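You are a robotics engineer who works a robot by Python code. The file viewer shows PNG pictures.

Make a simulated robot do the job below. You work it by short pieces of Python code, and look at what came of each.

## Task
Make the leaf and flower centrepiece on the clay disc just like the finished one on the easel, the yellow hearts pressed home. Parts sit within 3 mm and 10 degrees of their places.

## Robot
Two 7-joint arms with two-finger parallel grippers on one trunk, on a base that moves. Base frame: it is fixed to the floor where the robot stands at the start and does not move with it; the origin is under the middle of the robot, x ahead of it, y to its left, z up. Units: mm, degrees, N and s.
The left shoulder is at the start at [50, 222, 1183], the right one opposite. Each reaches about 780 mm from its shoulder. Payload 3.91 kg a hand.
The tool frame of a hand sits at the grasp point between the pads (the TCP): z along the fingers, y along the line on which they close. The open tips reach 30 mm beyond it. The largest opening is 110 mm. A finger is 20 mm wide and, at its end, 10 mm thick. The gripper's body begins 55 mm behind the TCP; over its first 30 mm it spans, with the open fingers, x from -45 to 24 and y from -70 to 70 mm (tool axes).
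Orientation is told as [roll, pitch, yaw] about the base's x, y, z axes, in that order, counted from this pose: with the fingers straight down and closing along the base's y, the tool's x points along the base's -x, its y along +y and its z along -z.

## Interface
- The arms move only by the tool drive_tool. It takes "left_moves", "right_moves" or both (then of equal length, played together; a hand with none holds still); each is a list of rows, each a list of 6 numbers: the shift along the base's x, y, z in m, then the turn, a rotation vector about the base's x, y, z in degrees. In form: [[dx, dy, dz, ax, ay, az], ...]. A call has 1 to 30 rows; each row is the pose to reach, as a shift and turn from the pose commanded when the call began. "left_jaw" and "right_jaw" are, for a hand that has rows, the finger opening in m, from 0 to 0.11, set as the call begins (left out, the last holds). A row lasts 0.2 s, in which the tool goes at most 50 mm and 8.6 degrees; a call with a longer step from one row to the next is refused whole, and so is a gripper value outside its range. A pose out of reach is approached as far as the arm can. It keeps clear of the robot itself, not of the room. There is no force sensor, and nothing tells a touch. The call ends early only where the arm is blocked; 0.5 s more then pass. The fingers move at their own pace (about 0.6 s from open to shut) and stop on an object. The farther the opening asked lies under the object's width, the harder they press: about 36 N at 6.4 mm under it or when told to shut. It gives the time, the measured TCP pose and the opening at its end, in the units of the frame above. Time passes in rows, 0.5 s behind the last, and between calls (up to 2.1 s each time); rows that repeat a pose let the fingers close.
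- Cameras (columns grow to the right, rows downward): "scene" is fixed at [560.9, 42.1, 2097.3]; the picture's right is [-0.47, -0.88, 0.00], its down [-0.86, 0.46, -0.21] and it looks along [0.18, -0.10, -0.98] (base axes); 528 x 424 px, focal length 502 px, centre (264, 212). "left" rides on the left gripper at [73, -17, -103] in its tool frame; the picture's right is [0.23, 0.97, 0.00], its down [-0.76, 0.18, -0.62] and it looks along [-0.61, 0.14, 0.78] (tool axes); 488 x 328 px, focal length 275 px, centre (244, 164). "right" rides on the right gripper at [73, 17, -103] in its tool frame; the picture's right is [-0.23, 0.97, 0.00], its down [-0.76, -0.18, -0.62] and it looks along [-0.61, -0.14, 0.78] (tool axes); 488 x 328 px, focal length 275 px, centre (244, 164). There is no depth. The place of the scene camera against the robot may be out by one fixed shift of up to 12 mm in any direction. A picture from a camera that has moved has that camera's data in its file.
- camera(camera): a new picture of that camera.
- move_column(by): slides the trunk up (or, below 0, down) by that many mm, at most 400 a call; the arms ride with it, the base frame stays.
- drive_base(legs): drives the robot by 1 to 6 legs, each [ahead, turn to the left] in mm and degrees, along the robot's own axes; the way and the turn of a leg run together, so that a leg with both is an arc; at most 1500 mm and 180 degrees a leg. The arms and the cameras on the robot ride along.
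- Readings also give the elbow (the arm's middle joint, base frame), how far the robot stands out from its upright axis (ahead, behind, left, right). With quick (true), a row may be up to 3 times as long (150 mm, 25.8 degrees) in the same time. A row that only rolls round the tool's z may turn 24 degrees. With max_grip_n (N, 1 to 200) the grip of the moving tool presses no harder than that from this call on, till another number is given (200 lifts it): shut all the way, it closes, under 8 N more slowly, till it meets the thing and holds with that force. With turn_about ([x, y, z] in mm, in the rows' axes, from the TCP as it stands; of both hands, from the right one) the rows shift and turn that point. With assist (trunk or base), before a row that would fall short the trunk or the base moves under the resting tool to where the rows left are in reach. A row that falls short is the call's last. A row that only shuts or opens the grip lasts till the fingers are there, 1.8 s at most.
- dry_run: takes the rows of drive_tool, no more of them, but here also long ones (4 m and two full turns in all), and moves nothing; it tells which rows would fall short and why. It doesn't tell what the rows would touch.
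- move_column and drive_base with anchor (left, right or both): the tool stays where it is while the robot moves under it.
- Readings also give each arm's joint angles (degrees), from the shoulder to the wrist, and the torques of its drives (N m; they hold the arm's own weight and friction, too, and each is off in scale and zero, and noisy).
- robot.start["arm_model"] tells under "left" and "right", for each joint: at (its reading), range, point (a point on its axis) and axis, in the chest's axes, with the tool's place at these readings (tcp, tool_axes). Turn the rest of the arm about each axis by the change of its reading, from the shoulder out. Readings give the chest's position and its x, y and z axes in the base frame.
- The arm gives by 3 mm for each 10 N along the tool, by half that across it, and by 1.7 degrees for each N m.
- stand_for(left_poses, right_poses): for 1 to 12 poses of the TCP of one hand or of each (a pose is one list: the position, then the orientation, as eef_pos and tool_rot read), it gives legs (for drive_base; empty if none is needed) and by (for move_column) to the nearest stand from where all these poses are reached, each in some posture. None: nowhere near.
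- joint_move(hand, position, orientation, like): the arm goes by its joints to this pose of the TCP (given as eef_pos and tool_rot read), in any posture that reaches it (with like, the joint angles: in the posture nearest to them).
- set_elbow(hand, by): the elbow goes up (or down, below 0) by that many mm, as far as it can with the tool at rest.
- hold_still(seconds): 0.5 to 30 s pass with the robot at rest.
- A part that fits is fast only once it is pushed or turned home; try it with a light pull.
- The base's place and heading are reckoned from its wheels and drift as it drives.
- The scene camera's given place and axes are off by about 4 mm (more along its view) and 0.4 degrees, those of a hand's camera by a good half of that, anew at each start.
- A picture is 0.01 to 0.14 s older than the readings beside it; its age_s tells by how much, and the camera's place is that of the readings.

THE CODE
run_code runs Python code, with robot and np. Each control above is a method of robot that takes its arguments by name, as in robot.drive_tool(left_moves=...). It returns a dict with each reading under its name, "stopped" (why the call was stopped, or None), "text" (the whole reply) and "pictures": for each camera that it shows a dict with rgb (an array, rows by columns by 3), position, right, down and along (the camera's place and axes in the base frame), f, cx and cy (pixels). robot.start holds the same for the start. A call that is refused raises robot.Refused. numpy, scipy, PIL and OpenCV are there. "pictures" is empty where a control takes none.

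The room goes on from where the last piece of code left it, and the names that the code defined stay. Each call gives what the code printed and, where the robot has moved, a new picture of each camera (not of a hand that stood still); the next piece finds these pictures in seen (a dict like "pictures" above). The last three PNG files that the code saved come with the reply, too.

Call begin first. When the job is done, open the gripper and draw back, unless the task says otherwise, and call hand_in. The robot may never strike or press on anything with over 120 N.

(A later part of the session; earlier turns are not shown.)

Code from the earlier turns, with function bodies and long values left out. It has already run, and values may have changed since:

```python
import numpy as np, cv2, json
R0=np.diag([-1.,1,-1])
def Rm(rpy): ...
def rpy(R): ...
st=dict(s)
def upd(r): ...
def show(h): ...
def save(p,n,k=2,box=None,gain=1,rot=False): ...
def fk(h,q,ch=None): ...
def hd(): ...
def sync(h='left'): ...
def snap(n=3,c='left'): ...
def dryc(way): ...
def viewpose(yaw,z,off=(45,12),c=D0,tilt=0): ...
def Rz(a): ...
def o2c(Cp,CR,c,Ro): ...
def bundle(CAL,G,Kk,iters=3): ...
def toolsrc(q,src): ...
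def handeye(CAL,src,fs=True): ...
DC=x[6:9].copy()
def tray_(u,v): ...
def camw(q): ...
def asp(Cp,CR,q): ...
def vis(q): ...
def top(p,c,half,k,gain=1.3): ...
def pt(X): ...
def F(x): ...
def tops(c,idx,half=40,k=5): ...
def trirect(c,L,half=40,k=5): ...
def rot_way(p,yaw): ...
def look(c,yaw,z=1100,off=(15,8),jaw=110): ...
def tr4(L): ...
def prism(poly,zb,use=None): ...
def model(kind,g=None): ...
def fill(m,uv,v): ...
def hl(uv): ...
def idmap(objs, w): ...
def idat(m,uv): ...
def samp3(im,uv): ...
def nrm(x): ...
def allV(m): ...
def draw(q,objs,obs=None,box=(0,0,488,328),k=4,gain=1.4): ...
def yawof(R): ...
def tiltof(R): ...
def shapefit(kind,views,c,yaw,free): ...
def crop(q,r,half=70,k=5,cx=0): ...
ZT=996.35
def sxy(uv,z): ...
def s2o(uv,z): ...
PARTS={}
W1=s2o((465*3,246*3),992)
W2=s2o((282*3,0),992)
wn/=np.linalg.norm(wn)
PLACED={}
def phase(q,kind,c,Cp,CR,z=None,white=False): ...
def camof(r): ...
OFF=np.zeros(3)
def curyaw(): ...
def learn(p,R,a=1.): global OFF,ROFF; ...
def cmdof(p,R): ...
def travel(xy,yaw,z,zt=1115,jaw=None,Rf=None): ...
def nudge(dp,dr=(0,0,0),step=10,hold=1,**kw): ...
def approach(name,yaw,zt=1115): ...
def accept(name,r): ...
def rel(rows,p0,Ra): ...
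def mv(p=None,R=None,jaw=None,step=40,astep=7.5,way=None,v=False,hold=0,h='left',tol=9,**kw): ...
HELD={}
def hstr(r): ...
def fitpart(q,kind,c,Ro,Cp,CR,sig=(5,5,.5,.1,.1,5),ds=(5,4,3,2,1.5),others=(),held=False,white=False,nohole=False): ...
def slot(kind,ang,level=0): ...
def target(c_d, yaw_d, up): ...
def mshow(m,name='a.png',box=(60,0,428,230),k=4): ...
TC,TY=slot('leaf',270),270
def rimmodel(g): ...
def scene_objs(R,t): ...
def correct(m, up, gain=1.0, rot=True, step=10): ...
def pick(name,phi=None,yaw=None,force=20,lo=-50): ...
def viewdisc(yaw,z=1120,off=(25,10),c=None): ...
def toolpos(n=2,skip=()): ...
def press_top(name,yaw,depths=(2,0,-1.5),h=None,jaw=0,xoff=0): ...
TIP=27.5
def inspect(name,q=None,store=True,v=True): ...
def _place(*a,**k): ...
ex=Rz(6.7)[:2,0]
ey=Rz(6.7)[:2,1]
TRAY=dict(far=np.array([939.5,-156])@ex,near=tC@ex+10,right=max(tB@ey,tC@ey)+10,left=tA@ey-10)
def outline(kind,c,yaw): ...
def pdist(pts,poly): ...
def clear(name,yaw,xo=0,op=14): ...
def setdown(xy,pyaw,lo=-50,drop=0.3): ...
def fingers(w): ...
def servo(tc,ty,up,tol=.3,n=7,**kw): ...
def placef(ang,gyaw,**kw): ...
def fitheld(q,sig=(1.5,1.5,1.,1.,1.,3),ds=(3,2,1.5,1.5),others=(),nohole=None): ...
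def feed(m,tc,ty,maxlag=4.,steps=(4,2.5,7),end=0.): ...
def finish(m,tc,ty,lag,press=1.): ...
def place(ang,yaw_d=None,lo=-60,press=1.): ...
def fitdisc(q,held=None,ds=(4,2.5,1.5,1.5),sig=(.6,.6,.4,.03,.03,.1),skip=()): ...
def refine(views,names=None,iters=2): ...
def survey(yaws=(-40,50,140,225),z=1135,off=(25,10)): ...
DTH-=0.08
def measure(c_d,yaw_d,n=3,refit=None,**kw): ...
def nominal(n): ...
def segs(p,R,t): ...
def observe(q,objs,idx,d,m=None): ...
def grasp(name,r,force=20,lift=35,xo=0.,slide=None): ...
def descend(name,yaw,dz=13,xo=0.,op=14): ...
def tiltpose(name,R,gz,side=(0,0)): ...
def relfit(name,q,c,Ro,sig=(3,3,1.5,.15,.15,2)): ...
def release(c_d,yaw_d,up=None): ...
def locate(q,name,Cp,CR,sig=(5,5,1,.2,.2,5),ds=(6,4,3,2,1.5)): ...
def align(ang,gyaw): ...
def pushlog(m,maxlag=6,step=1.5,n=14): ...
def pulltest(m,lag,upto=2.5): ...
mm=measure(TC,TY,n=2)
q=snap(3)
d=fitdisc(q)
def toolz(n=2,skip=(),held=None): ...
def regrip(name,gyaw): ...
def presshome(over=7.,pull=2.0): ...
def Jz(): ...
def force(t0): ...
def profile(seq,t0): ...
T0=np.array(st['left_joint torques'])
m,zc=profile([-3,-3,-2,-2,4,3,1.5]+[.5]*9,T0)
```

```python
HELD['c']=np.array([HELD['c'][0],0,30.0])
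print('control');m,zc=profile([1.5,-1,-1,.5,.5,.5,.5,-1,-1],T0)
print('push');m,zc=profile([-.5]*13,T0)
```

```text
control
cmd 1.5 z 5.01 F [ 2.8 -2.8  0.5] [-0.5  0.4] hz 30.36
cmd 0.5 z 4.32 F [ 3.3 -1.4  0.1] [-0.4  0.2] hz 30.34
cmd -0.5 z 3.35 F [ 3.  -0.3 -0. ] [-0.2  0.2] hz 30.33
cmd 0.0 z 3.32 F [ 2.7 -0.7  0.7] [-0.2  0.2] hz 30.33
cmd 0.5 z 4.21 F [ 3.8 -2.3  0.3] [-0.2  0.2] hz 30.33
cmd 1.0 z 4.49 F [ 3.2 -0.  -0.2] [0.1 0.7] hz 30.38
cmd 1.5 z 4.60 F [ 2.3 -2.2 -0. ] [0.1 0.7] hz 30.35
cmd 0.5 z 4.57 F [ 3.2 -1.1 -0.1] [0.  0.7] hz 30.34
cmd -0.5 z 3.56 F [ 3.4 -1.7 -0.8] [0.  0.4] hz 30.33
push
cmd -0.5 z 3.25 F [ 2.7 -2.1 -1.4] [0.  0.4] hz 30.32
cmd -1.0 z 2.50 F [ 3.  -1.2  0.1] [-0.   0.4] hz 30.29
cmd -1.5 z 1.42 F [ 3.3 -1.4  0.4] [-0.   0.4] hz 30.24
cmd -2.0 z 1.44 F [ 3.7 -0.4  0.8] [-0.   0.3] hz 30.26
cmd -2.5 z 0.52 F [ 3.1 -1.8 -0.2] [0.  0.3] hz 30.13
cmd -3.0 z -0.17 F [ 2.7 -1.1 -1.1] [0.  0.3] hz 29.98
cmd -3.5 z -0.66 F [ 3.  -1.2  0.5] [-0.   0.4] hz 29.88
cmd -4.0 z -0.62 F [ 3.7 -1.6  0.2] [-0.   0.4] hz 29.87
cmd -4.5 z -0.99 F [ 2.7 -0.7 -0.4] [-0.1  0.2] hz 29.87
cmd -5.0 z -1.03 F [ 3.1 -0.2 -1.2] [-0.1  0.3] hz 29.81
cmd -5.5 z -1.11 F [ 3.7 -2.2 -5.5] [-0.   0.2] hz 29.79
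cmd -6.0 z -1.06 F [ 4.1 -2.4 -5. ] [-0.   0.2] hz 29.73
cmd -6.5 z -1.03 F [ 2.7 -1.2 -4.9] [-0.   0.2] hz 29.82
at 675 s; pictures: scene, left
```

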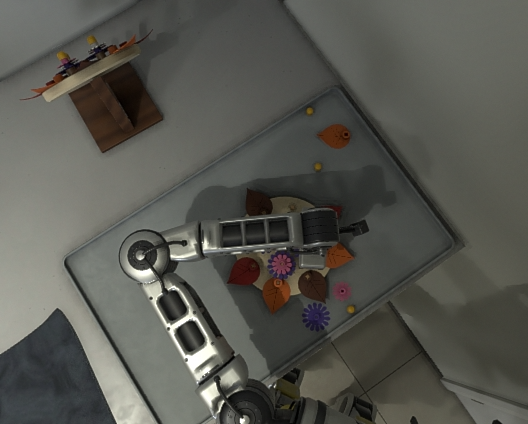

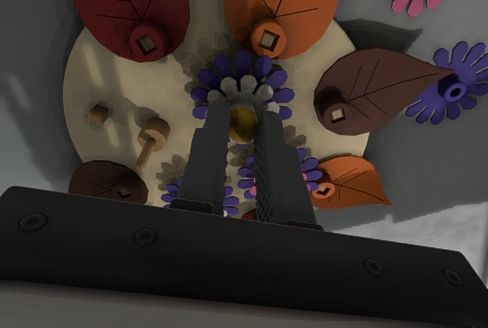

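```python
def Fz(t0,n=2):
    f=[force(t0)[2]]
    for i in range(n-1): upd(robot.hold_still(seconds=.5));f.append(force(t0)[2])
    return float(np.mean(f))
def presshome(t0,target=-15.5):
    over=0;F=Fz(t0,1);log=[]
    while F>target and over<10:
        dz=2 if F>-9 else 1;nudge([0,0,-dz],step=.7,tol=16);over+=dz;F=Fz(t0,1);log.append(round(F,1))
    nudge([0,0,0],hold=3,tol=16);m1=measure(TC,TY,n=2)
    for i in range(8):
        F=Fz(t0,1)
        if F>-3.5: break
        nudge([0,0,min(3,-F*.25)],step=1,tol=16)
    m2=measure(TC,TY,n=2);pl=[];held=False
    for i in range(12):
        nudge([0,0,.35],step=.35,tol=16);m3=measure(TC,TY,n=1);F=Fz(t0,2);pl.append((round(F,1),round(float(m3['e'][2]-m2['e'][2]),1)))
        if m3['e'][2]-m2['e'][2]>.9: break
        if F>2.8: held=True;break
    print('press',log,'z %.2f'%m1['e'][2],'slip %.1f'%(HELD['c'][2]-m1['a']['c'][2]),'pull',pl,'HELD' if held else 'LOOSE')
    nudge([0,0,-7],step=1,tol=16,hold=3);print('  re-press F %.1f z %.2f'%(Fz(t0,1),measure(TC,TY,n=1)['e'][2]));nudge([0,0,4.5],step=1.5,tol=16)
    return held
ok=presshome(T0)
if ok: release(TC,TY);mv(jaw=100,hold=2)
```

```text
press [-10.8, -13.1, -13.6, -15.6] z -1.17 slip 0.4 pull [(-0.6, -0.1), (0.3, -0.1), (3.7, -0.1)] HELD
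  re-press F -15.2 z -0.91
at 693 s; pictures: scene, left
```

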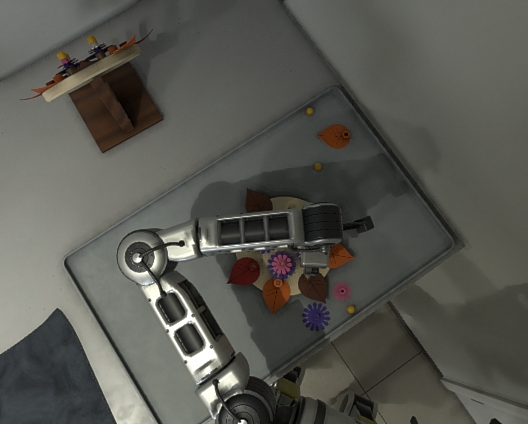

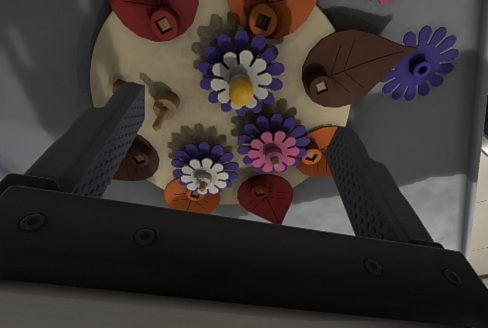

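```python
def doheart(ang,gyaw):
    m=align(ang,gyaw);print('aligned',m['e'].round(2))
    upd(robot.hold_still(seconds=.5));t0=np.array(st['left_joint torques'])
    m,lag=feed(m,TC,TY,steps=(3,2,2.5),end=-.2);print('fed',m['e'].round(2),round(lag,1))
    ok=presshome(t0)
    if not ok: mshow(m);raise RuntimeError('heart loose')
    release(TC,TY);mv(jaw=100,hold=2);save(snap(2),'c.png',2.5,gain=1.4)
print(clear('y3',6.7))
q,a=pick('y3',yaw=96.7,force=36);doheart(45,170)
```

```text
{}
y3 hover [ 812.  -211.2  996.4] -0.0 70 0.19
y3 low [ 811.81 -211.53  996.38] -0.0 82 0.2 to go [ -1.6   -0.55 -11.82]
 open   c [-0.89 -0.45 30.9 ] tilt [-0.05  0.03] yaw -97.11 n 87 e 0.21
 lifted c [-1.46  0.12 30.46] tilt [-0.04  0.06] yaw -97.11 n 61 e 0.30 w 14.6
aligned [ 0.25 -0.16  8.8 ]
fed [-0.46 -0.35 -0.06] 1.1
press [-2.5, -9.8, -11.9, -13.3, -16.8] z -1.22 slip 0.1 pull [(-0.9, -0.0), (0.1, 0.0), (1.5, -0.0), (2.1, -0.0), (2.2, -0.0), (3.8, 0.0)] HELD
  re-press F -10.9 z -0.94
at 729 s; pictures: scene, left, c.png
```

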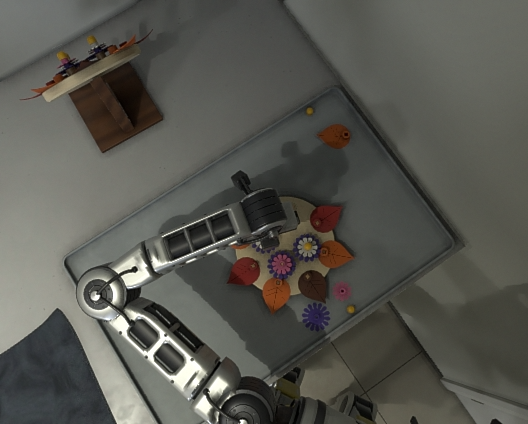

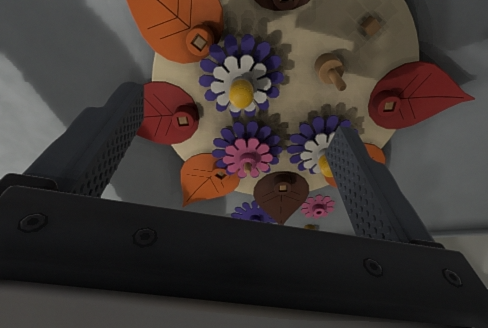

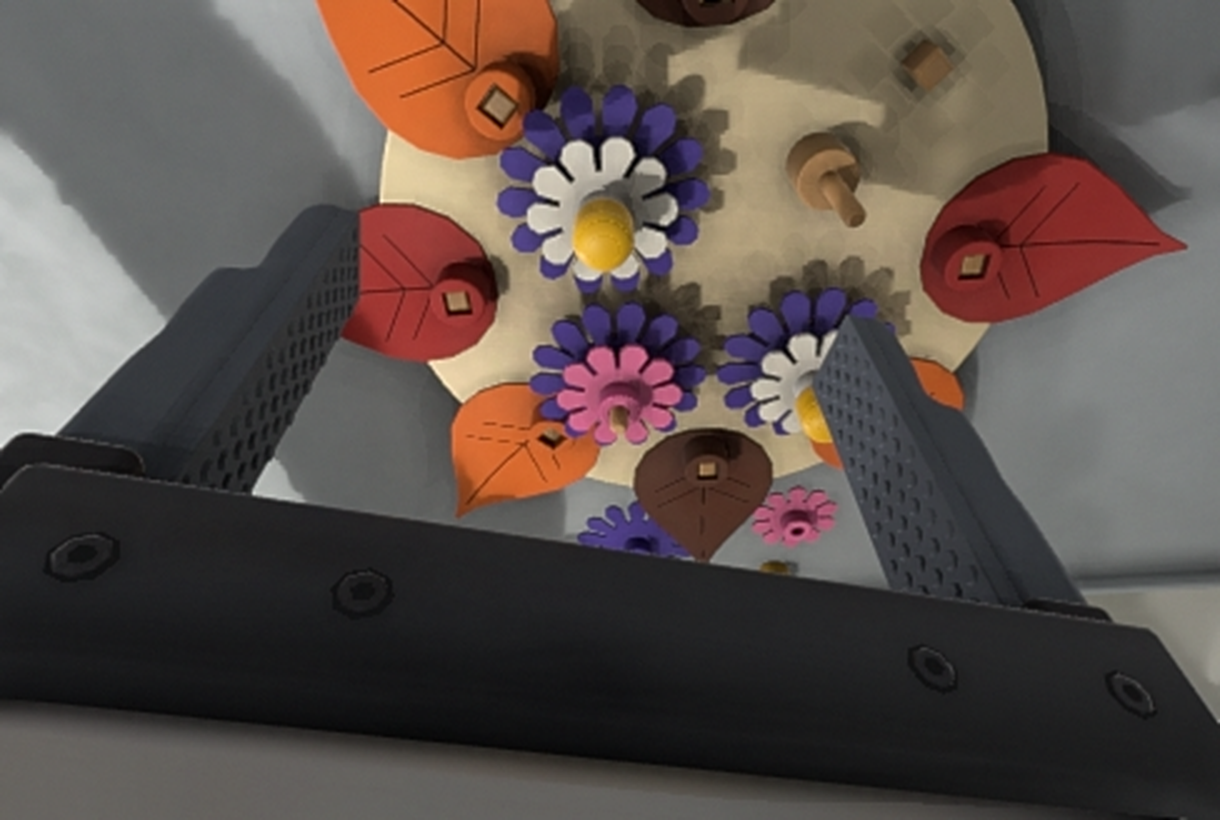

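```python
q,r=approach('y1',186.7);accept('y1',r);save(top(asp(*camw(q),q),(500,-125,1010),40,10,1.4),'b.png',1)
q,r=descend('y1',186.7,xo=3.5,dz=15);assert np.linalg.norm(r['d'][:2])<2.5
q,a=grasp('y1',r,force=36);save(crop(q,a,50,10),'a.png',1);assert abs(q['w']-15)<1.5
doheart(135,10)
```

```text
y1 hover [ 500.6 -124.8  996.4] 0.0 69 0.15
y1 low [ 500.04 -125.8   996.36] 0.0 80 0.14 to go [  1.31   0.18 -14.34]
 open   c [-4.45 -0.6  31.17] tilt [ 0.24 -0.15] yaw 173.12 n 86 e 0.21
 lifted c [-4.86  0.12 30.94] tilt [ 0.24 -0.14] yaw 173.12 n 58 e 0.14 w 14.7
aligned [-0.22 -0.22  8.45]
fed [-0.1   0.11 -0.92] 1.8
press [-4.3, -9.3, -11.8, -13.9, -16.8] z -1.24 slip 0.1 pull [(-2.5, 0.1), (0.2, 0.2), (0.5, 0.2), (0.0, 0.2), (0.8, 0.2), (3.3, 0.2)] HELD
  re-press F -14.4 z -0.91
at 767 s; pictures: scene, left, b.png, a.png, c.png
```

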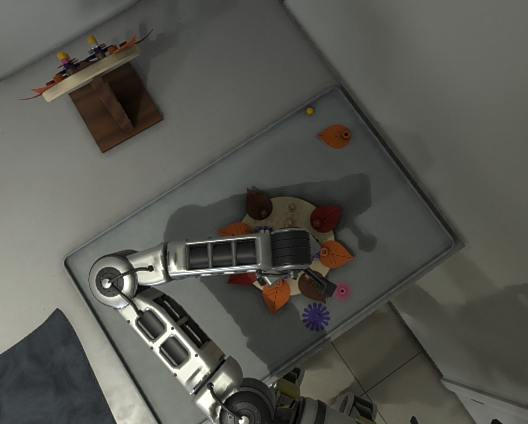

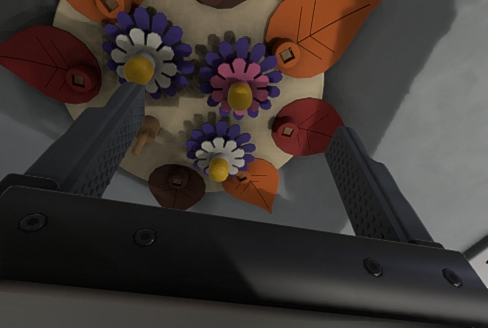

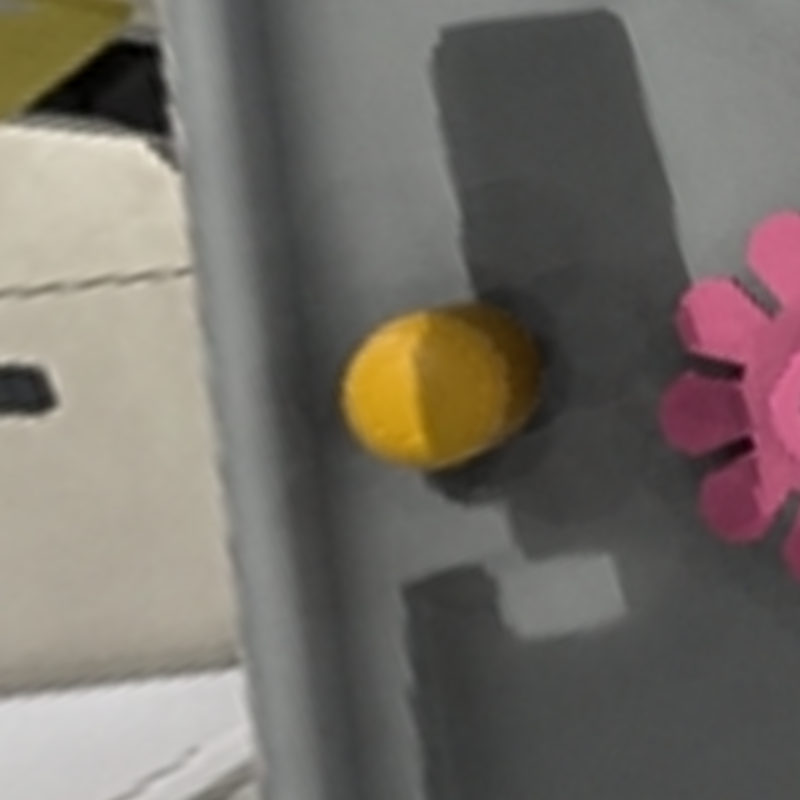

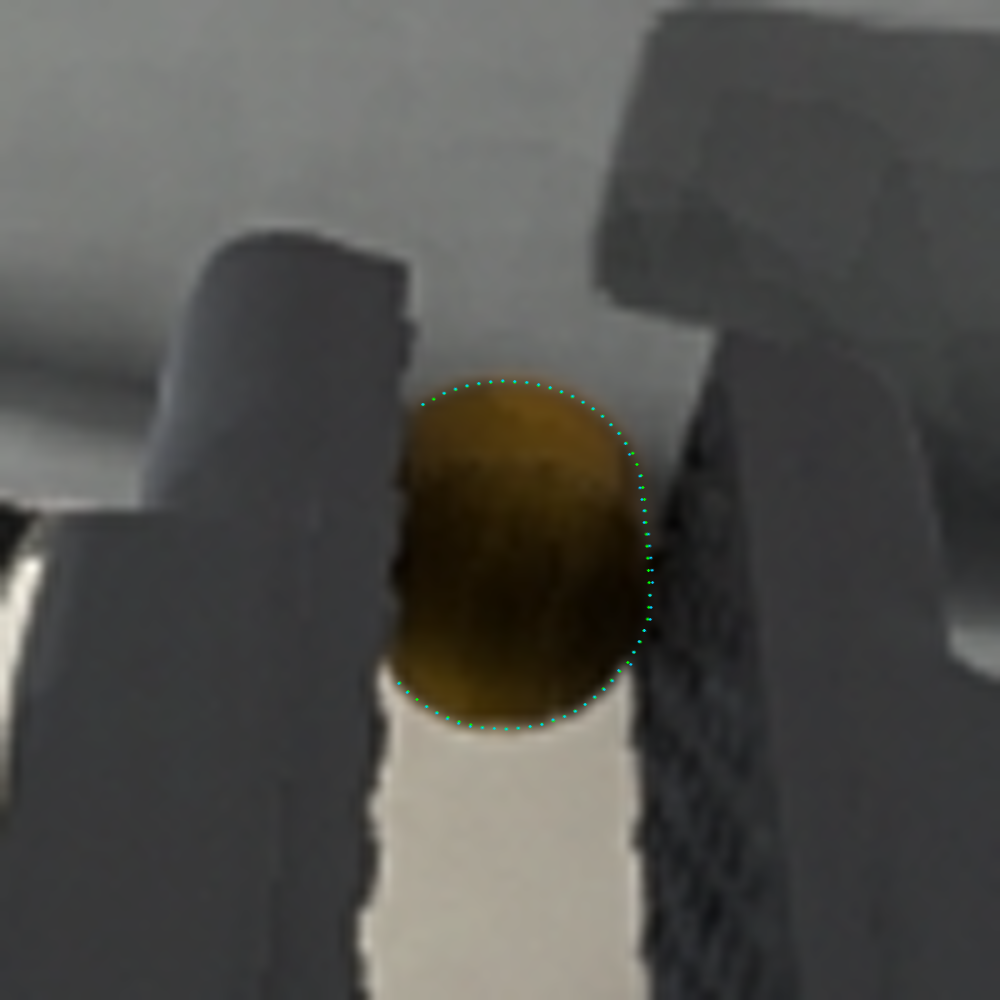

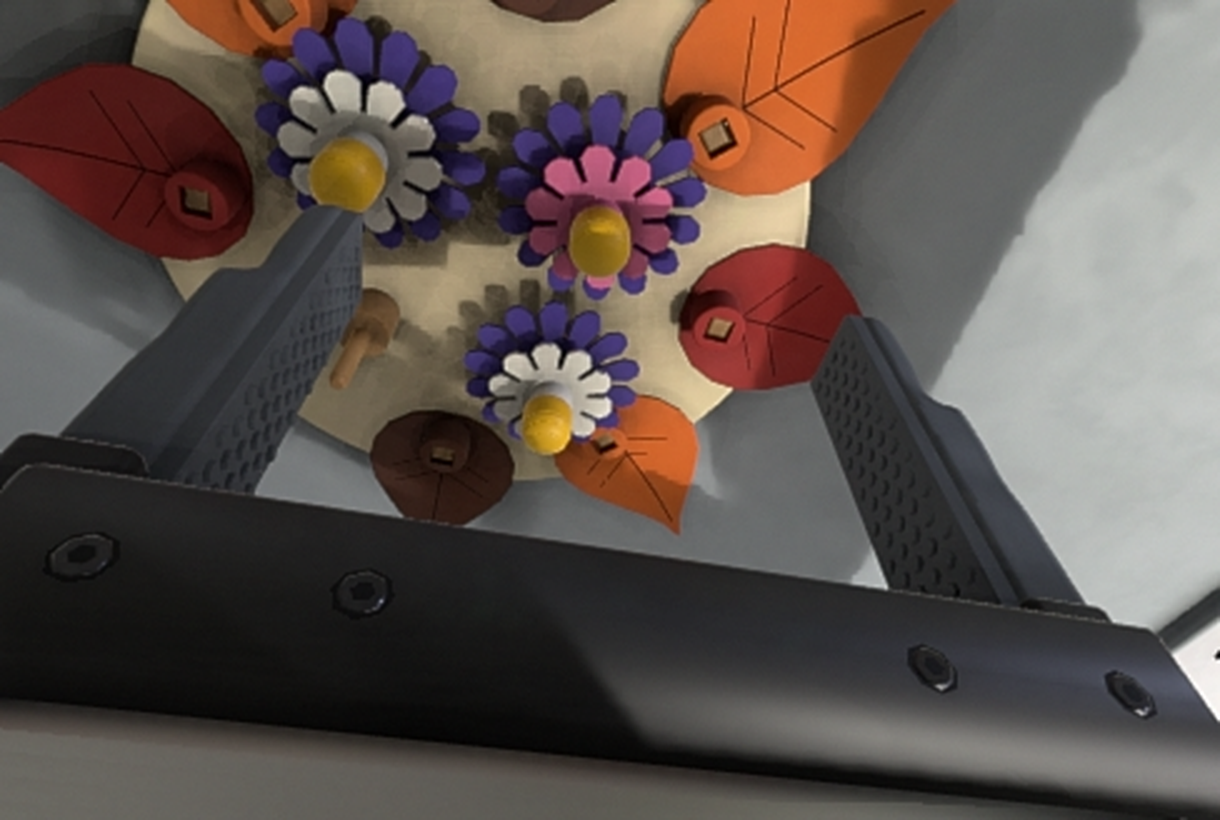

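```python
def reloc(yaws):
    global DC,DTH,W1,W2,wn,ex,ey
    for it,y in enumerate(yaws):
        pp,R=viewpose(y,1160,(35,10),DC);travel(pp,y,1160,zt=1160,jaw=105);q=snap(3);learn(*toolsrc(q,'avg'))
        d=fitdisc(q,ds=(10,7,5,3,2,1.5) if it==0 else (3,2,1.5),sig=(20,20,2,.03,.03,3));tp,tR=toolsrc(q,'avg')
        g=1 if it==0 else 1/(it+1)
        dR=tR@d['R'].T;a=yawof(dR)*g;DCn=DC+g*(tp+dR@(DC-d['p'])-DC);print('shift',(DCn-DC).round(2),'turn',round(a,2),'e',round(d['e'],2),d['n'])
        f=lambda p:(Rz(a)[:2,:2]@(np.array(p[:2])-DC[:2])+DCn[:2])
        for v in PARTS.values(): v['c']=f(v['c']);v['yaw']+=a
        pts={k:f(TRAY[k]*(ex if k in('far','near') else ey)+(DC[:2]@ey*ey if k in('far','near') else DC[:2]@ex*ex)) for k in TRAY}
        W1,W2=f(W1),f(W2);wn=Rz(a)[:2,:2]@wn;ex=Rz(a)[:2,:2]@ex;ey=Rz(a)[:2,:2]@ey
        for k in TRAY: TRAY[k]=pts[k]@(ex if k in('far','near') else ey)
        DC=DCn;DTH+=a
    save(draw(q,d['objs'],None,(40,0,440,215),3),'a.png',1)
def basemove(legs):
    r=upd(robot.drive_base(legs=legs));print(r['stopped'],st['chest position'],round(hd(),1),'shoulder',fk('left',st['left_joint angles'])[2][1].round())
    upd(robot.hold_still(seconds=1));sync();OFF[:]=0;globals().update(ROFF=np.eye(3))
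travel((700,30),60,1180,zt=1180)
basemove([[-40,0],[0,-31],[45,0]])
reloc((60,130))
sh=fk('left',st['left_joint angles'])[2][1]
for k in('oC','y4','puD','pk1'): print(k,PARTS[k]['c'].round(),np.linalg.norm(PARTS[k]['c']-sh[:2]).round())
```

```text
None [224.8, 27.1, 1236.8] -83.2 shoulder [ 451.    4. 1237.]
shift [-0.83 -0.56 -0.01] turn -0.08 e 0.22 1657
shift [0.22 0.4  0.43] turn 0.01 e 0.23 1626
oC [ 849. -303.] 503.0
y4 [ 938. -257.] 552.0
puD [520. -52.] 89.0
pk1 [ 542. -127.] 160.0
at 778 s; pictures: scene, right, left, a.png
```

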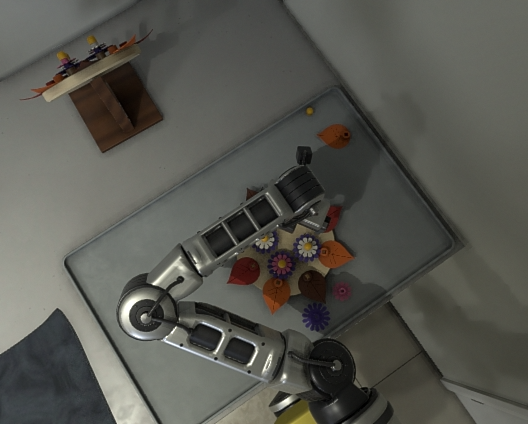

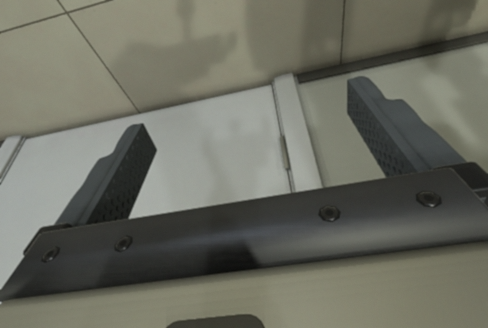

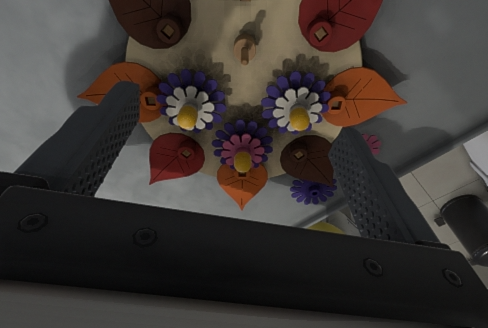

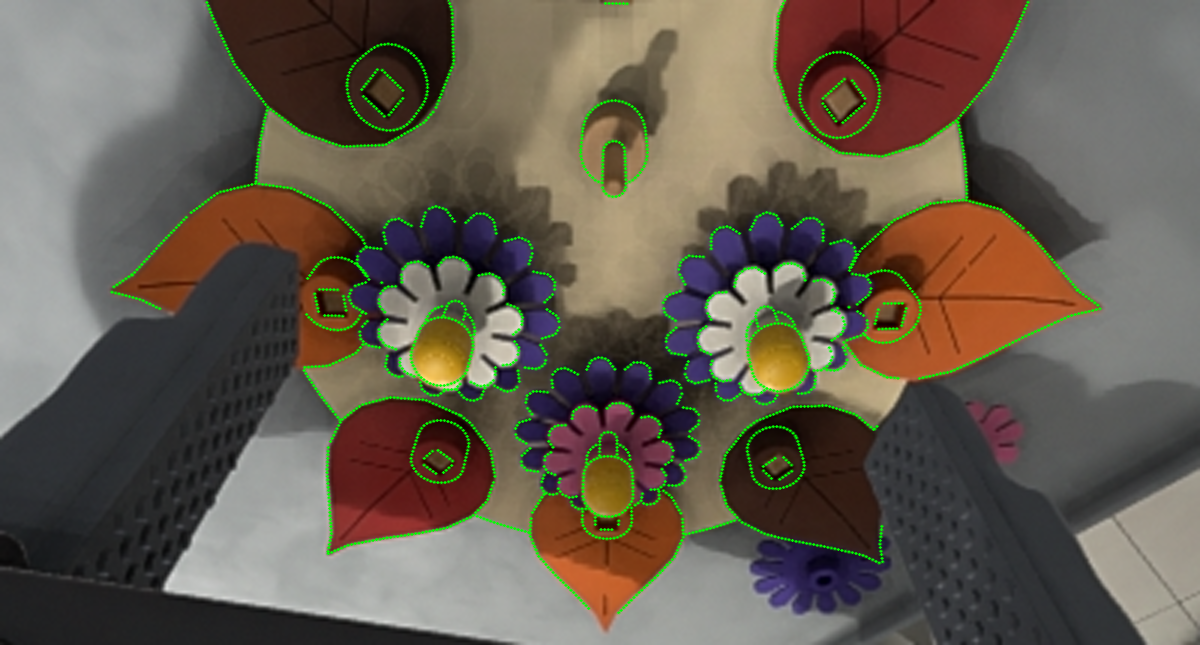

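```python
Rb=Rm([0,-7,260]);print(Rb[:,2])
travel((835,-190),260,1115,jaw=100,Rf=Rb);show('left')
pb=tiltpose('oC',Rb,4.8);way=[cmdof(np.r_[pb[:2]+[0,15],1075],Rb)];print(dryc(way+[cmdof(pb,Rb)]))
mv(way=way,step=30,hold=1);q=snap(2);learn(*toolsrc(q,'avg'))
r=locate(q,'oC',*camw(q));print(r['c'],yawof(r['Ro']),r['e'],r['n']);accept('oC',r);save(draw(q,r['objs'],None,(60,0,428,230),4),'a.png',1);show('left')
```

```text
[-0.02116239 -0.12001787 -0.99254615]
left [834.5, -189.5, 1113.7] [0.1, -7.2, -100.3] w 99.8 q [45.9, 112.0, -50.5, 94.2, -71.5, 80.2, 149.7] elb [727.1, 97.2, 1314.1] stop None t 781.9
every row is in reach
[ 848.93120831 -300.71244577  997.6385943 ] 62.92182029951186 0.15215654637897863 285
left [848.2, -283.5, 1073.5] [0.1, -7.3, -100.3] w 99.8 q [43.1, 85.6, -34.4, 77.1, -91.9, 91.4, 152.7] elb [749.1, 5.7, 1222.4] stop None t 783.3
at 783 s; pictures: scene, left, a.png
```

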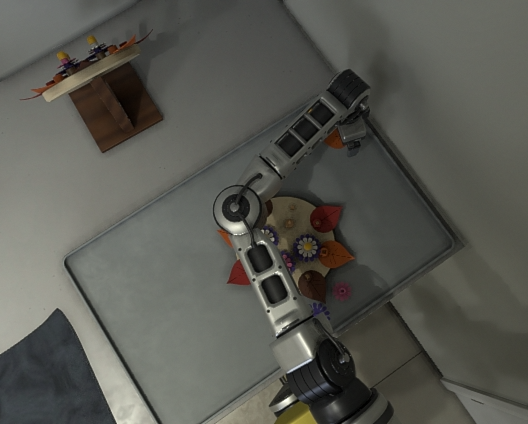

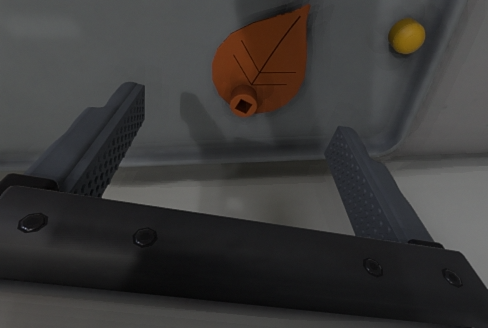

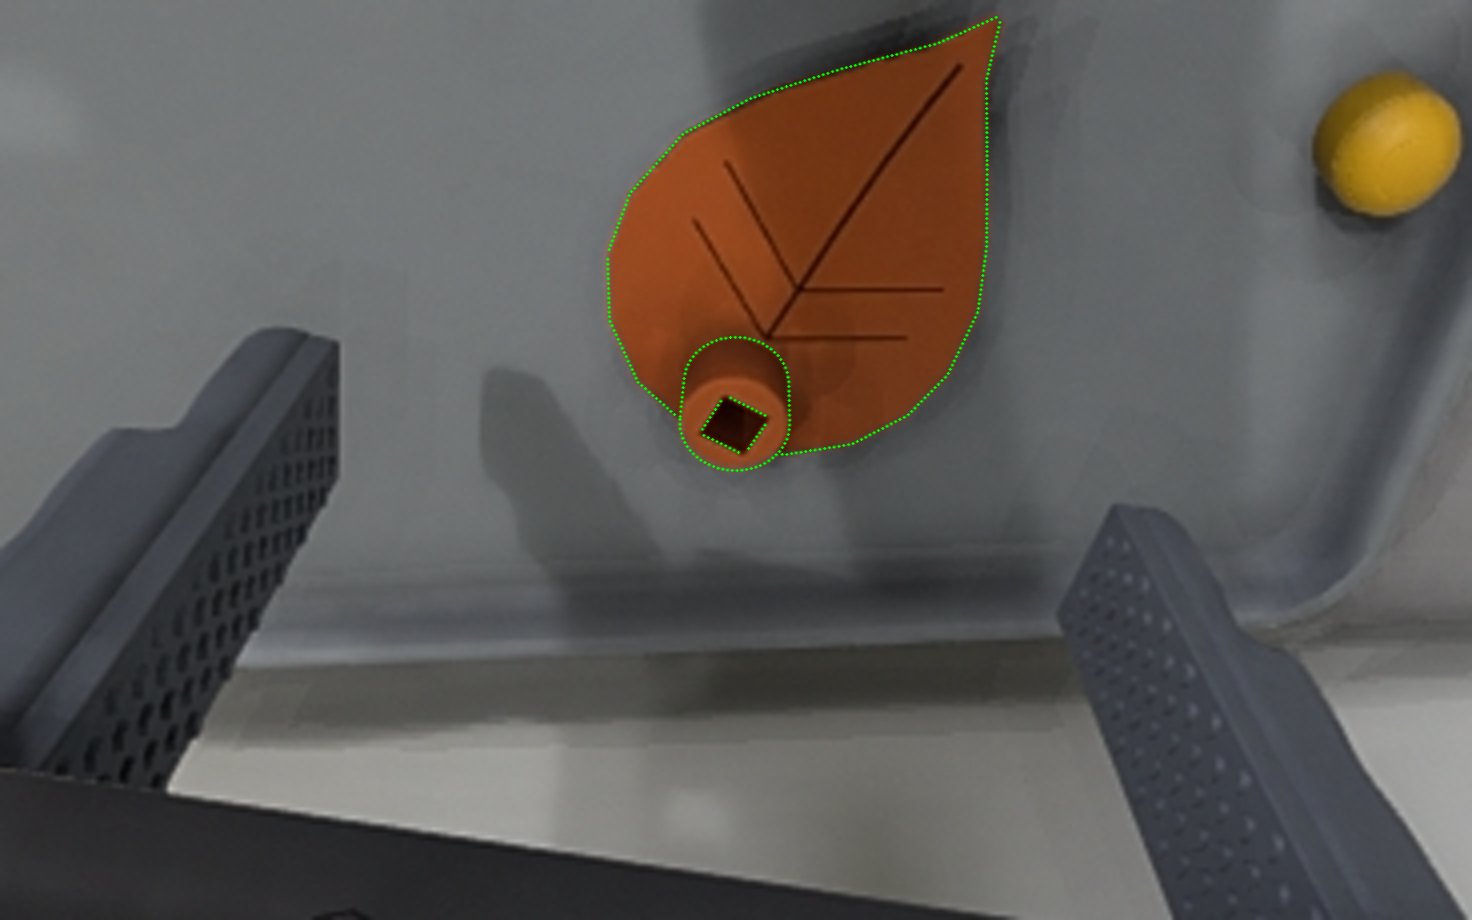

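```python
mv(*cmdof(tiltpose('oC',Rb,4.8)+[0,0,14],Rb),step=12,hold=3,jaw=32)
q=snap(2);tp,tR=toolsrc(q,'avg');learn(tp,tR,.5)
r=fitpart(q,'leaf',[*PARTS['oC']['c'],ZT],Rz(PARTS['oC']['yaw']),*camw(q),sig=(3,3,.7,.15,.15,3),ds=(4,3,2,1.5));accept('oC',r)
d=tiltpose('oC',Rb,4.8)+[0,0,r['c'][2]-ZT]-tp;print(d.round(2),r['e']);assert np.linalg.norm(d[:2])<3
r['d']=d;r['tool']=(tR.T@(r['c']-tp-d),tR.T@r['Ro']);r['dr']=np.zeros(3)
q,a=grasp('oC',r,force=30);assert abs(q['w']-16.6)<1.5
nudge([0,110,52],step=30,hold=0)
VERB=True
tc=slot('leaf',315);ty=315;TC,TY=tc,ty;E=11
p,R=target(tc,ty,E+9);travel(p,rpy(R)[2]%360,p[2],Rf=R,zt=1122)
m=measure(tc,ty);learn(m['d']['p'],m['d']['R']);assert np.linalg.norm(m['e'][:2])<4
correct(m,E+1.5,gain=.8);m=servo(tc,ty,E+1.5);upd(robot.hold_still(seconds=.5));T0=np.array(st['left_joint torques'])
m,lag=feed(m,tc,ty);mshow(m,'b.png',k=3);VERB=False
print(presshome(T0,-13))
```

```text
[  0.04  -0.19 -13.99] 0.17358169561013478
 open   c [ 1.1  -0.23 32.74] tilt [7.2 0.2] yaw 163.08 n 306 e 0.23
 lifted c [ 0.94  0.03 31.85] tilt [7.3  0.21] yaw 162.68 n 275 e 0.24 w 15.7
 err [-0.63 -1.78 18.45] [ 0.2 -0.5 -0.2] | disc 759 e 0.30 [-0.3 -1.1 -1. ] | c [ 1.03  0.05 31.87] tilt [7.9  0.36] yaw 162.54 n 261 e 0.30
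 err [ 0.42 -0.16 13.1 ] [-0.2 -0.1  0.4] | disc 764 e 0.28 [-1.2 -1.   1.4] | c [ 1.02  0.06 31.72] tilt [7.85 0.41] yaw 162.59 n 275 e 0.28
 err [ 0.11  0.2  13.01] [-0.2 -0.2  0.4] | disc 767 e 0.29 [-1.7 -0.7  1.3] | c [ 1.04  0.06 31.73] tilt [7.92 0.35] yaw 162.59 n 274 e 0.27
 err [-0.31  0.28 10.07] [-0.2 -0.4  0.4] | disc 758 e 0.31 [-0.8 -0.5  0.3] | c [ 1.09  0.08 31.68] tilt [8.06 0.42] yaw 162.59 n 275 e 0.29
 err [ 0.11 -0.    7.91] [-0.2 -0.4  0.4] | disc 717 e 0.30 [-0.4  0.1  0.4] | c [ 1.09  0.09 31.6 ] tilt [8.04 0.47] yaw 162.59 n 272 e 0.30
 err [ 0.2  -0.07  1.01] [-0.2 -0.5  0.4] | disc 681 e 0.34 [-0.8 -0.1  0.4] | c [ 1.12  0.09 31.58] tilt [8.14 0.4 ] yaw 162.57 n 269 e 0.31
 err [ 0.26 -0.09  0.08] [-0.2 -0.5  0.4] | disc 679 e 0.35 [-0.8  0.2  0. ] | c [ 1.1   0.11 31.58] tilt [8.14 0.46] yaw 162.55 n 270 e 0.31
press [-5.3, -9.6, -12.0, -16.0] z -0.25 slip 0.3 pull [(-1.0, 0.0), (-0.8, 0.0), (1.4, 0.2), (2.0, 0.5), (1.9, 1.0)] LOOSE
  re-press F -13.9 z -0.24
False
at 813 s; pictures: scene, left, b.png
```

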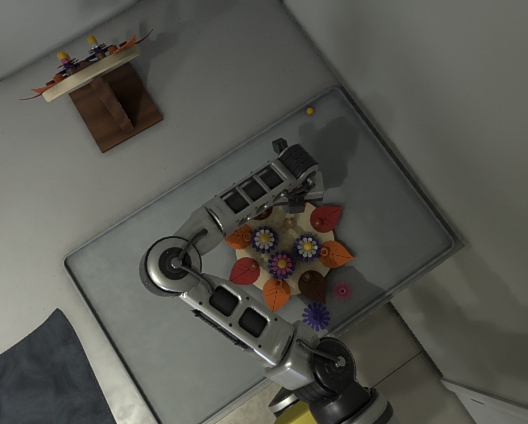

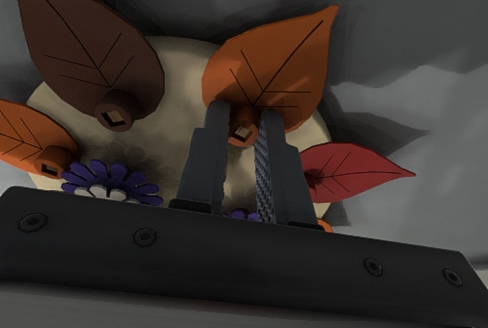

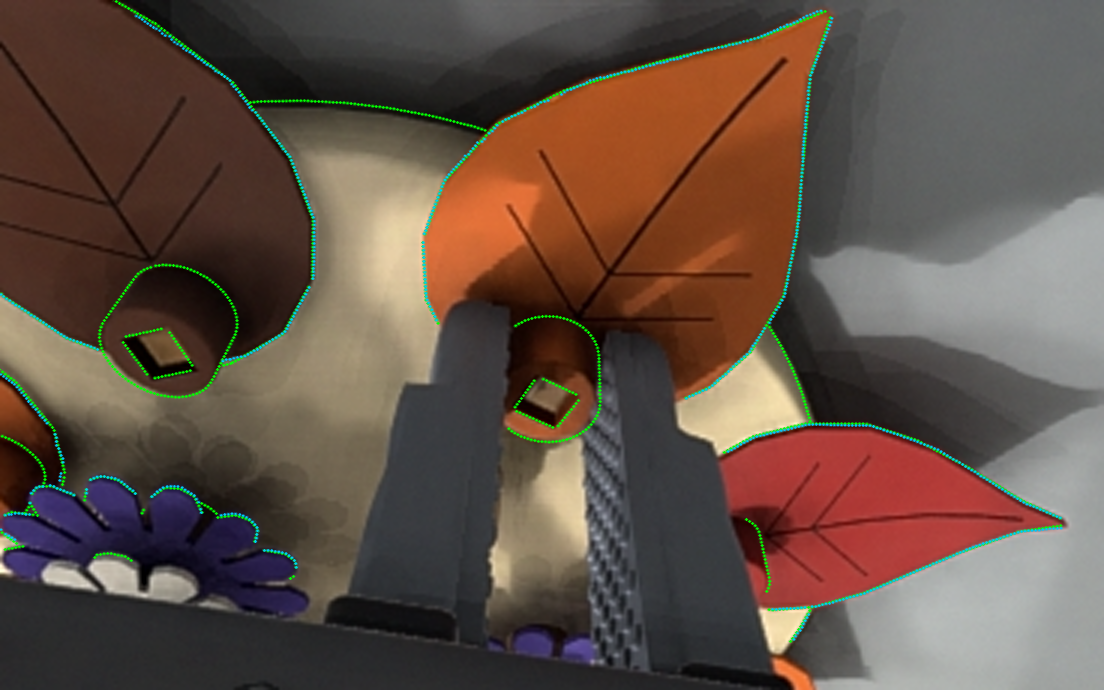

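```python
release(TC,TY,up=66);mv(jaw=100,hold=2);q,d,r=inspect('oC')
travel((860,-180),20,1115)
q,r=approach('y4',6.7);accept('y4',r);save(top(asp(*camw(q),q),(938,-257,1010),40,10,1.6),'b.png',1);print(clear('y4',6.7,3.5))
q,r=descend('y4',6.7,xo=3.5,dz=15);assert np.linalg.norm(r['d'][:2])<2.5
q,a=grasp('y4',r,force=20);assert abs(q['w']-15.3)<1.5
nudge([-60,40,50],step=30,hold=0)
setdown((650,-262),yawof(R0@HELD['Ro'])+7,lo=-60,drop=.2)
mv(jaw=100,hold=2);q=snap(2);PARTS['y4']['yaw']=0;r=locate(q,'y4',*camw(q));print(r['c'],r['e']);accept('y4',r);save(crop(q,r,50,8),'a.png',1)
```

```text
oC seat err [0.76 0.04 1.84] tilt [ 2.05 -2.31] yaw err -0.71 n 186 e 0.24 disc 1200 [-0.7 -0.7 -0.   0.   0.   0. ]
y4 hover [ 938.8 -256.2  996.4] -0.1 69 0.1
{'rim': 4.7}
y4 low [ 939.32 -256.69  996.44] -0.1 79 0.15 to go [ -0.07   0.51 -15.64]
 open   c [-3.19 -0.01 30.75] tilt [ 0.26 -0.13] yaw -6.45 n 86 e 0.18
 lifted c [-3.68  0.14 30.51] tilt [ 0.26 -0.11] yaw -6.45 n 59 e 0.23 w 15.0
[ 650.16280783 -263.31430043  996.36520522] 0.13277164399764427
at 838 s; pictures: scene, left, b.png, a.png
```

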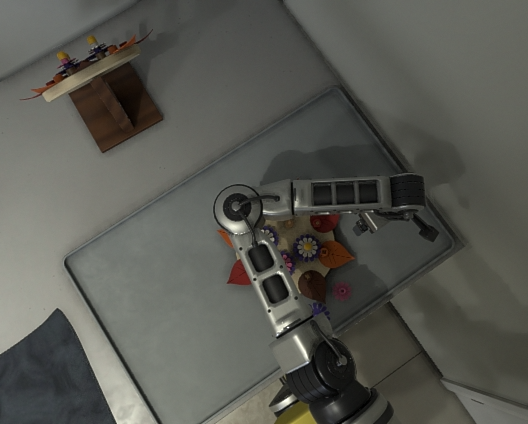

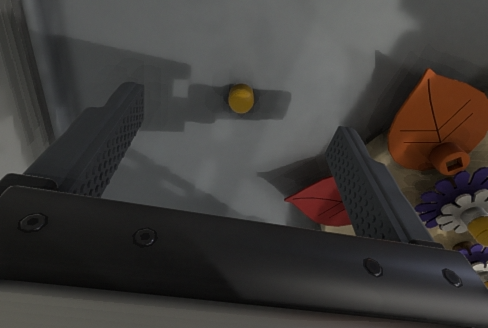

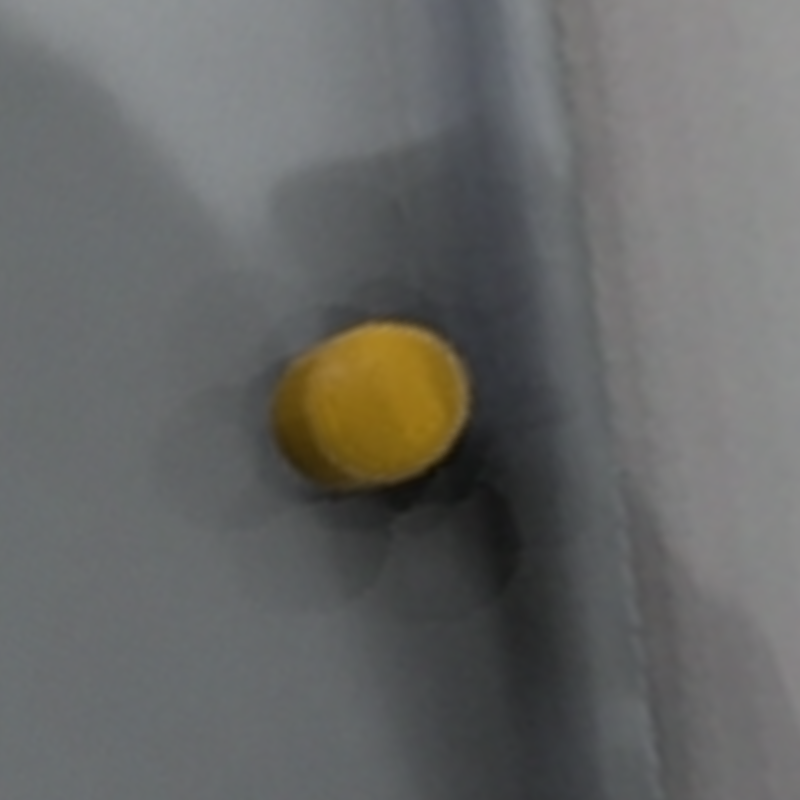

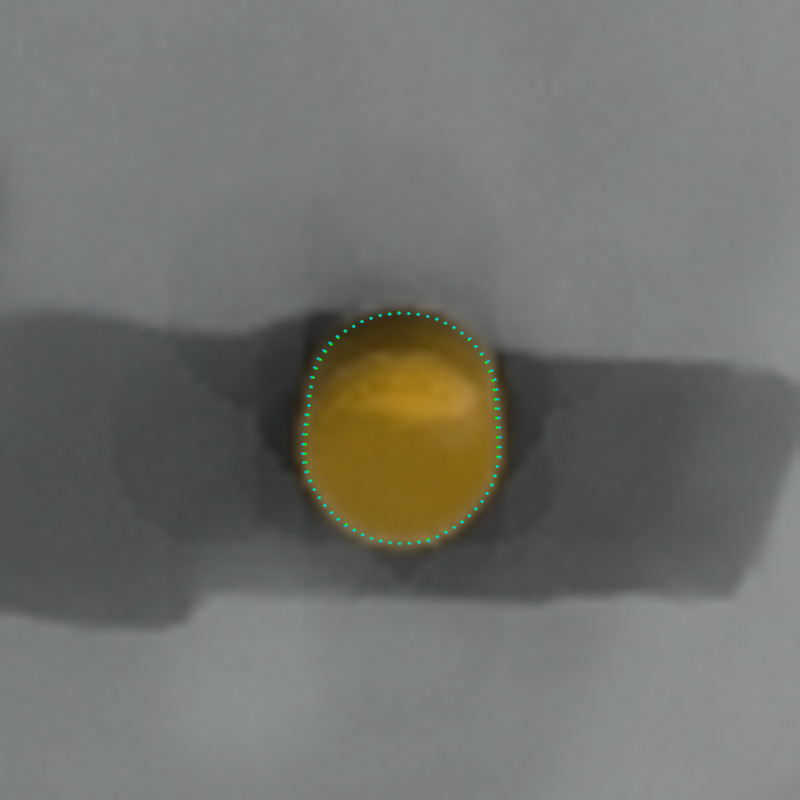

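```python
travel((700,30),60,1180,zt=1180)
basemove([[0,41]])
print(st['left_eef_pos'],st['left_tool_rot'],st['right_eef_pos'],st['left_elbow'])
```

```text
None [225.2, 28.1, 1240.5] -42.1 shoulder [ 411.  159. 1241.]
[585.3, 341.2, 1178.5] [0.4, 0.0, 101.3] [83.8, -287.7, 539.9] [352.6, 452.6, 1240.8]
at 844 s; pictures: scene, right, left
```

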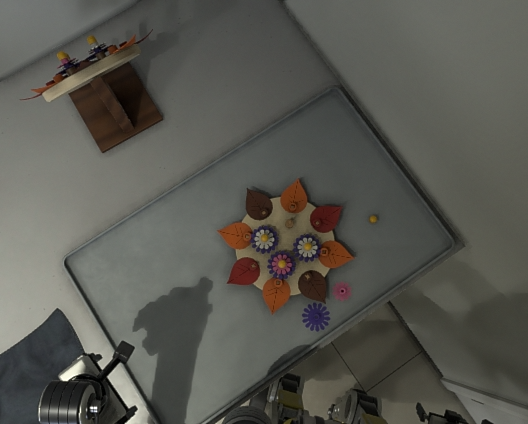

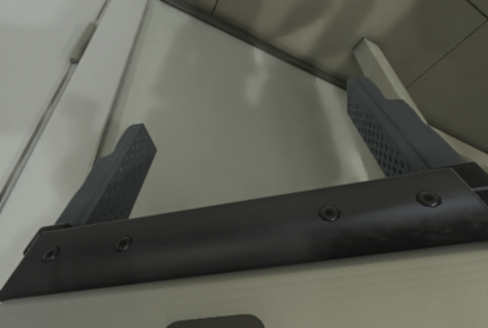

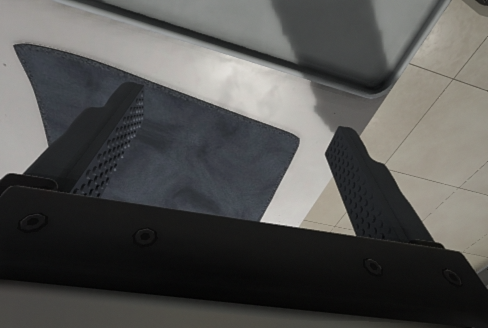

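```python
reloc((60,130))
print(DC.round(1),round(DTH,2))
for y in (-20,0,6.7,20,40,60,96.7,150,170,186.7,200):
    print(y,clear('puD',y),clear('pk1',y))
```

```text
shift [-0.21 -1.73 -1.12] turn -0.11 e 0.29 1762
shift [0.42 0.44 0.61] turn -0.01 e 0.23 1657
[ 684.8  -63.3 1017.2] 7.0
-20 {} {'bB': 3.5}
0 {'bB': 5.6} {'bB': 4.5}
6.7 {'bB': 2.0} {'bB': 5.7}
20 {'bB': -1.5} {'bB': 9.5}
40 {'bB': -1.1} {}
60 {'bB': -1.4} {}
96.7 {'bB': 3.1} {'bB': 10.6}
150 {} {'bB': 5.0}
170 {'bB': 9.4} {'bB': 3.5}
186.7 {'bB': 2.0} {'bB': 5.7}
200 {'bB': -1.5} {'bB': 9.5}
at 849 s; pictures: scene, left, a.png
```

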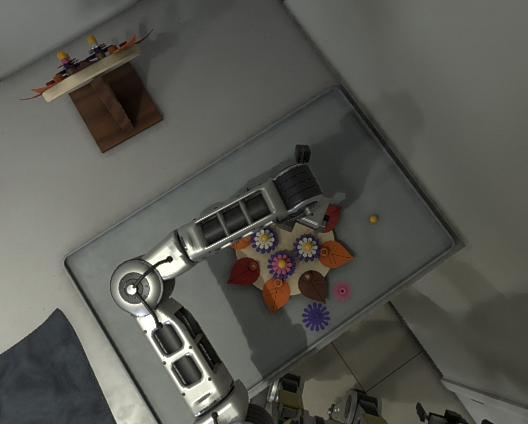

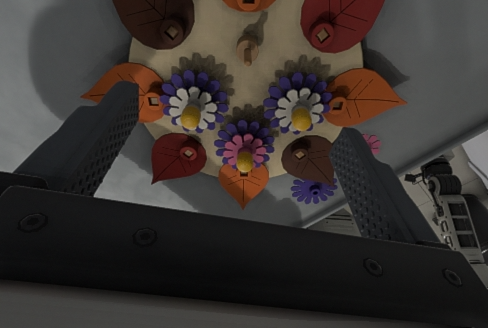

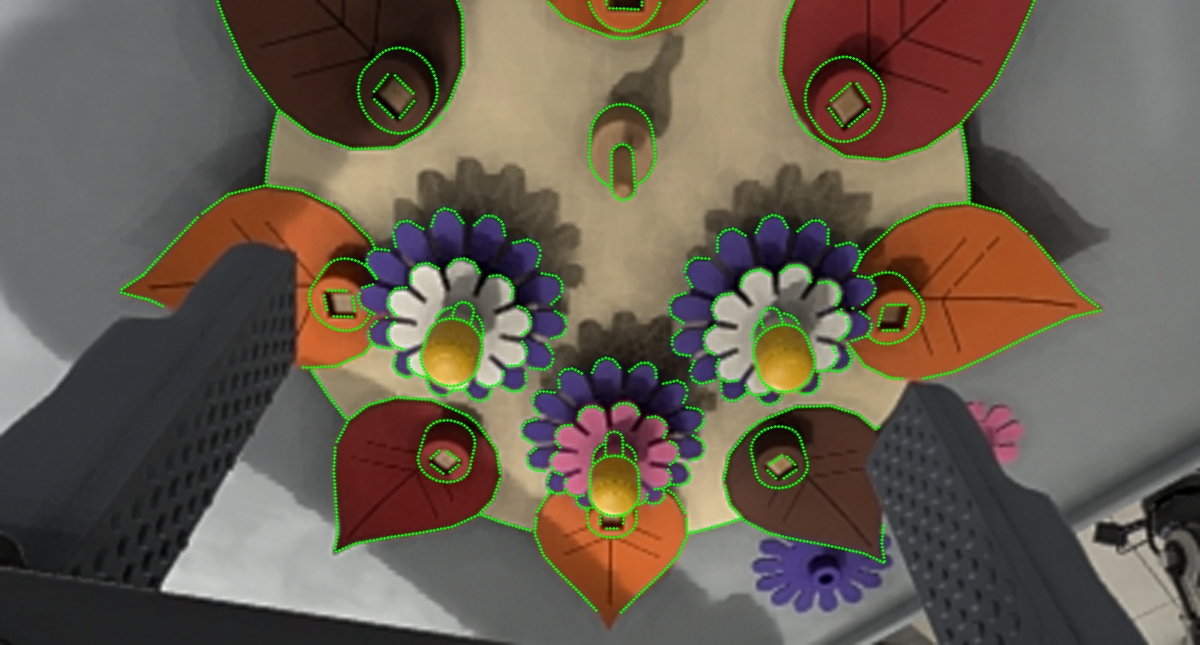

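```python
for y in (140,150,160): print(y,clear('puD',y))
q,r=approach('puD',152)
print(PARTS['puD'])
save(crop(q,r,100,6),'a.png',1)
```

```text
140 {}
150 {}
160 {}
puD hover [520.  -52.2 996.1] 4.2 223 0.21
{'kind': 'purple', 'c': array([520.07631645, -53.42450803]), 'yaw': np.float64(-0.1921542820557136)}
at 852 s; pictures: scene, left, a.png
```

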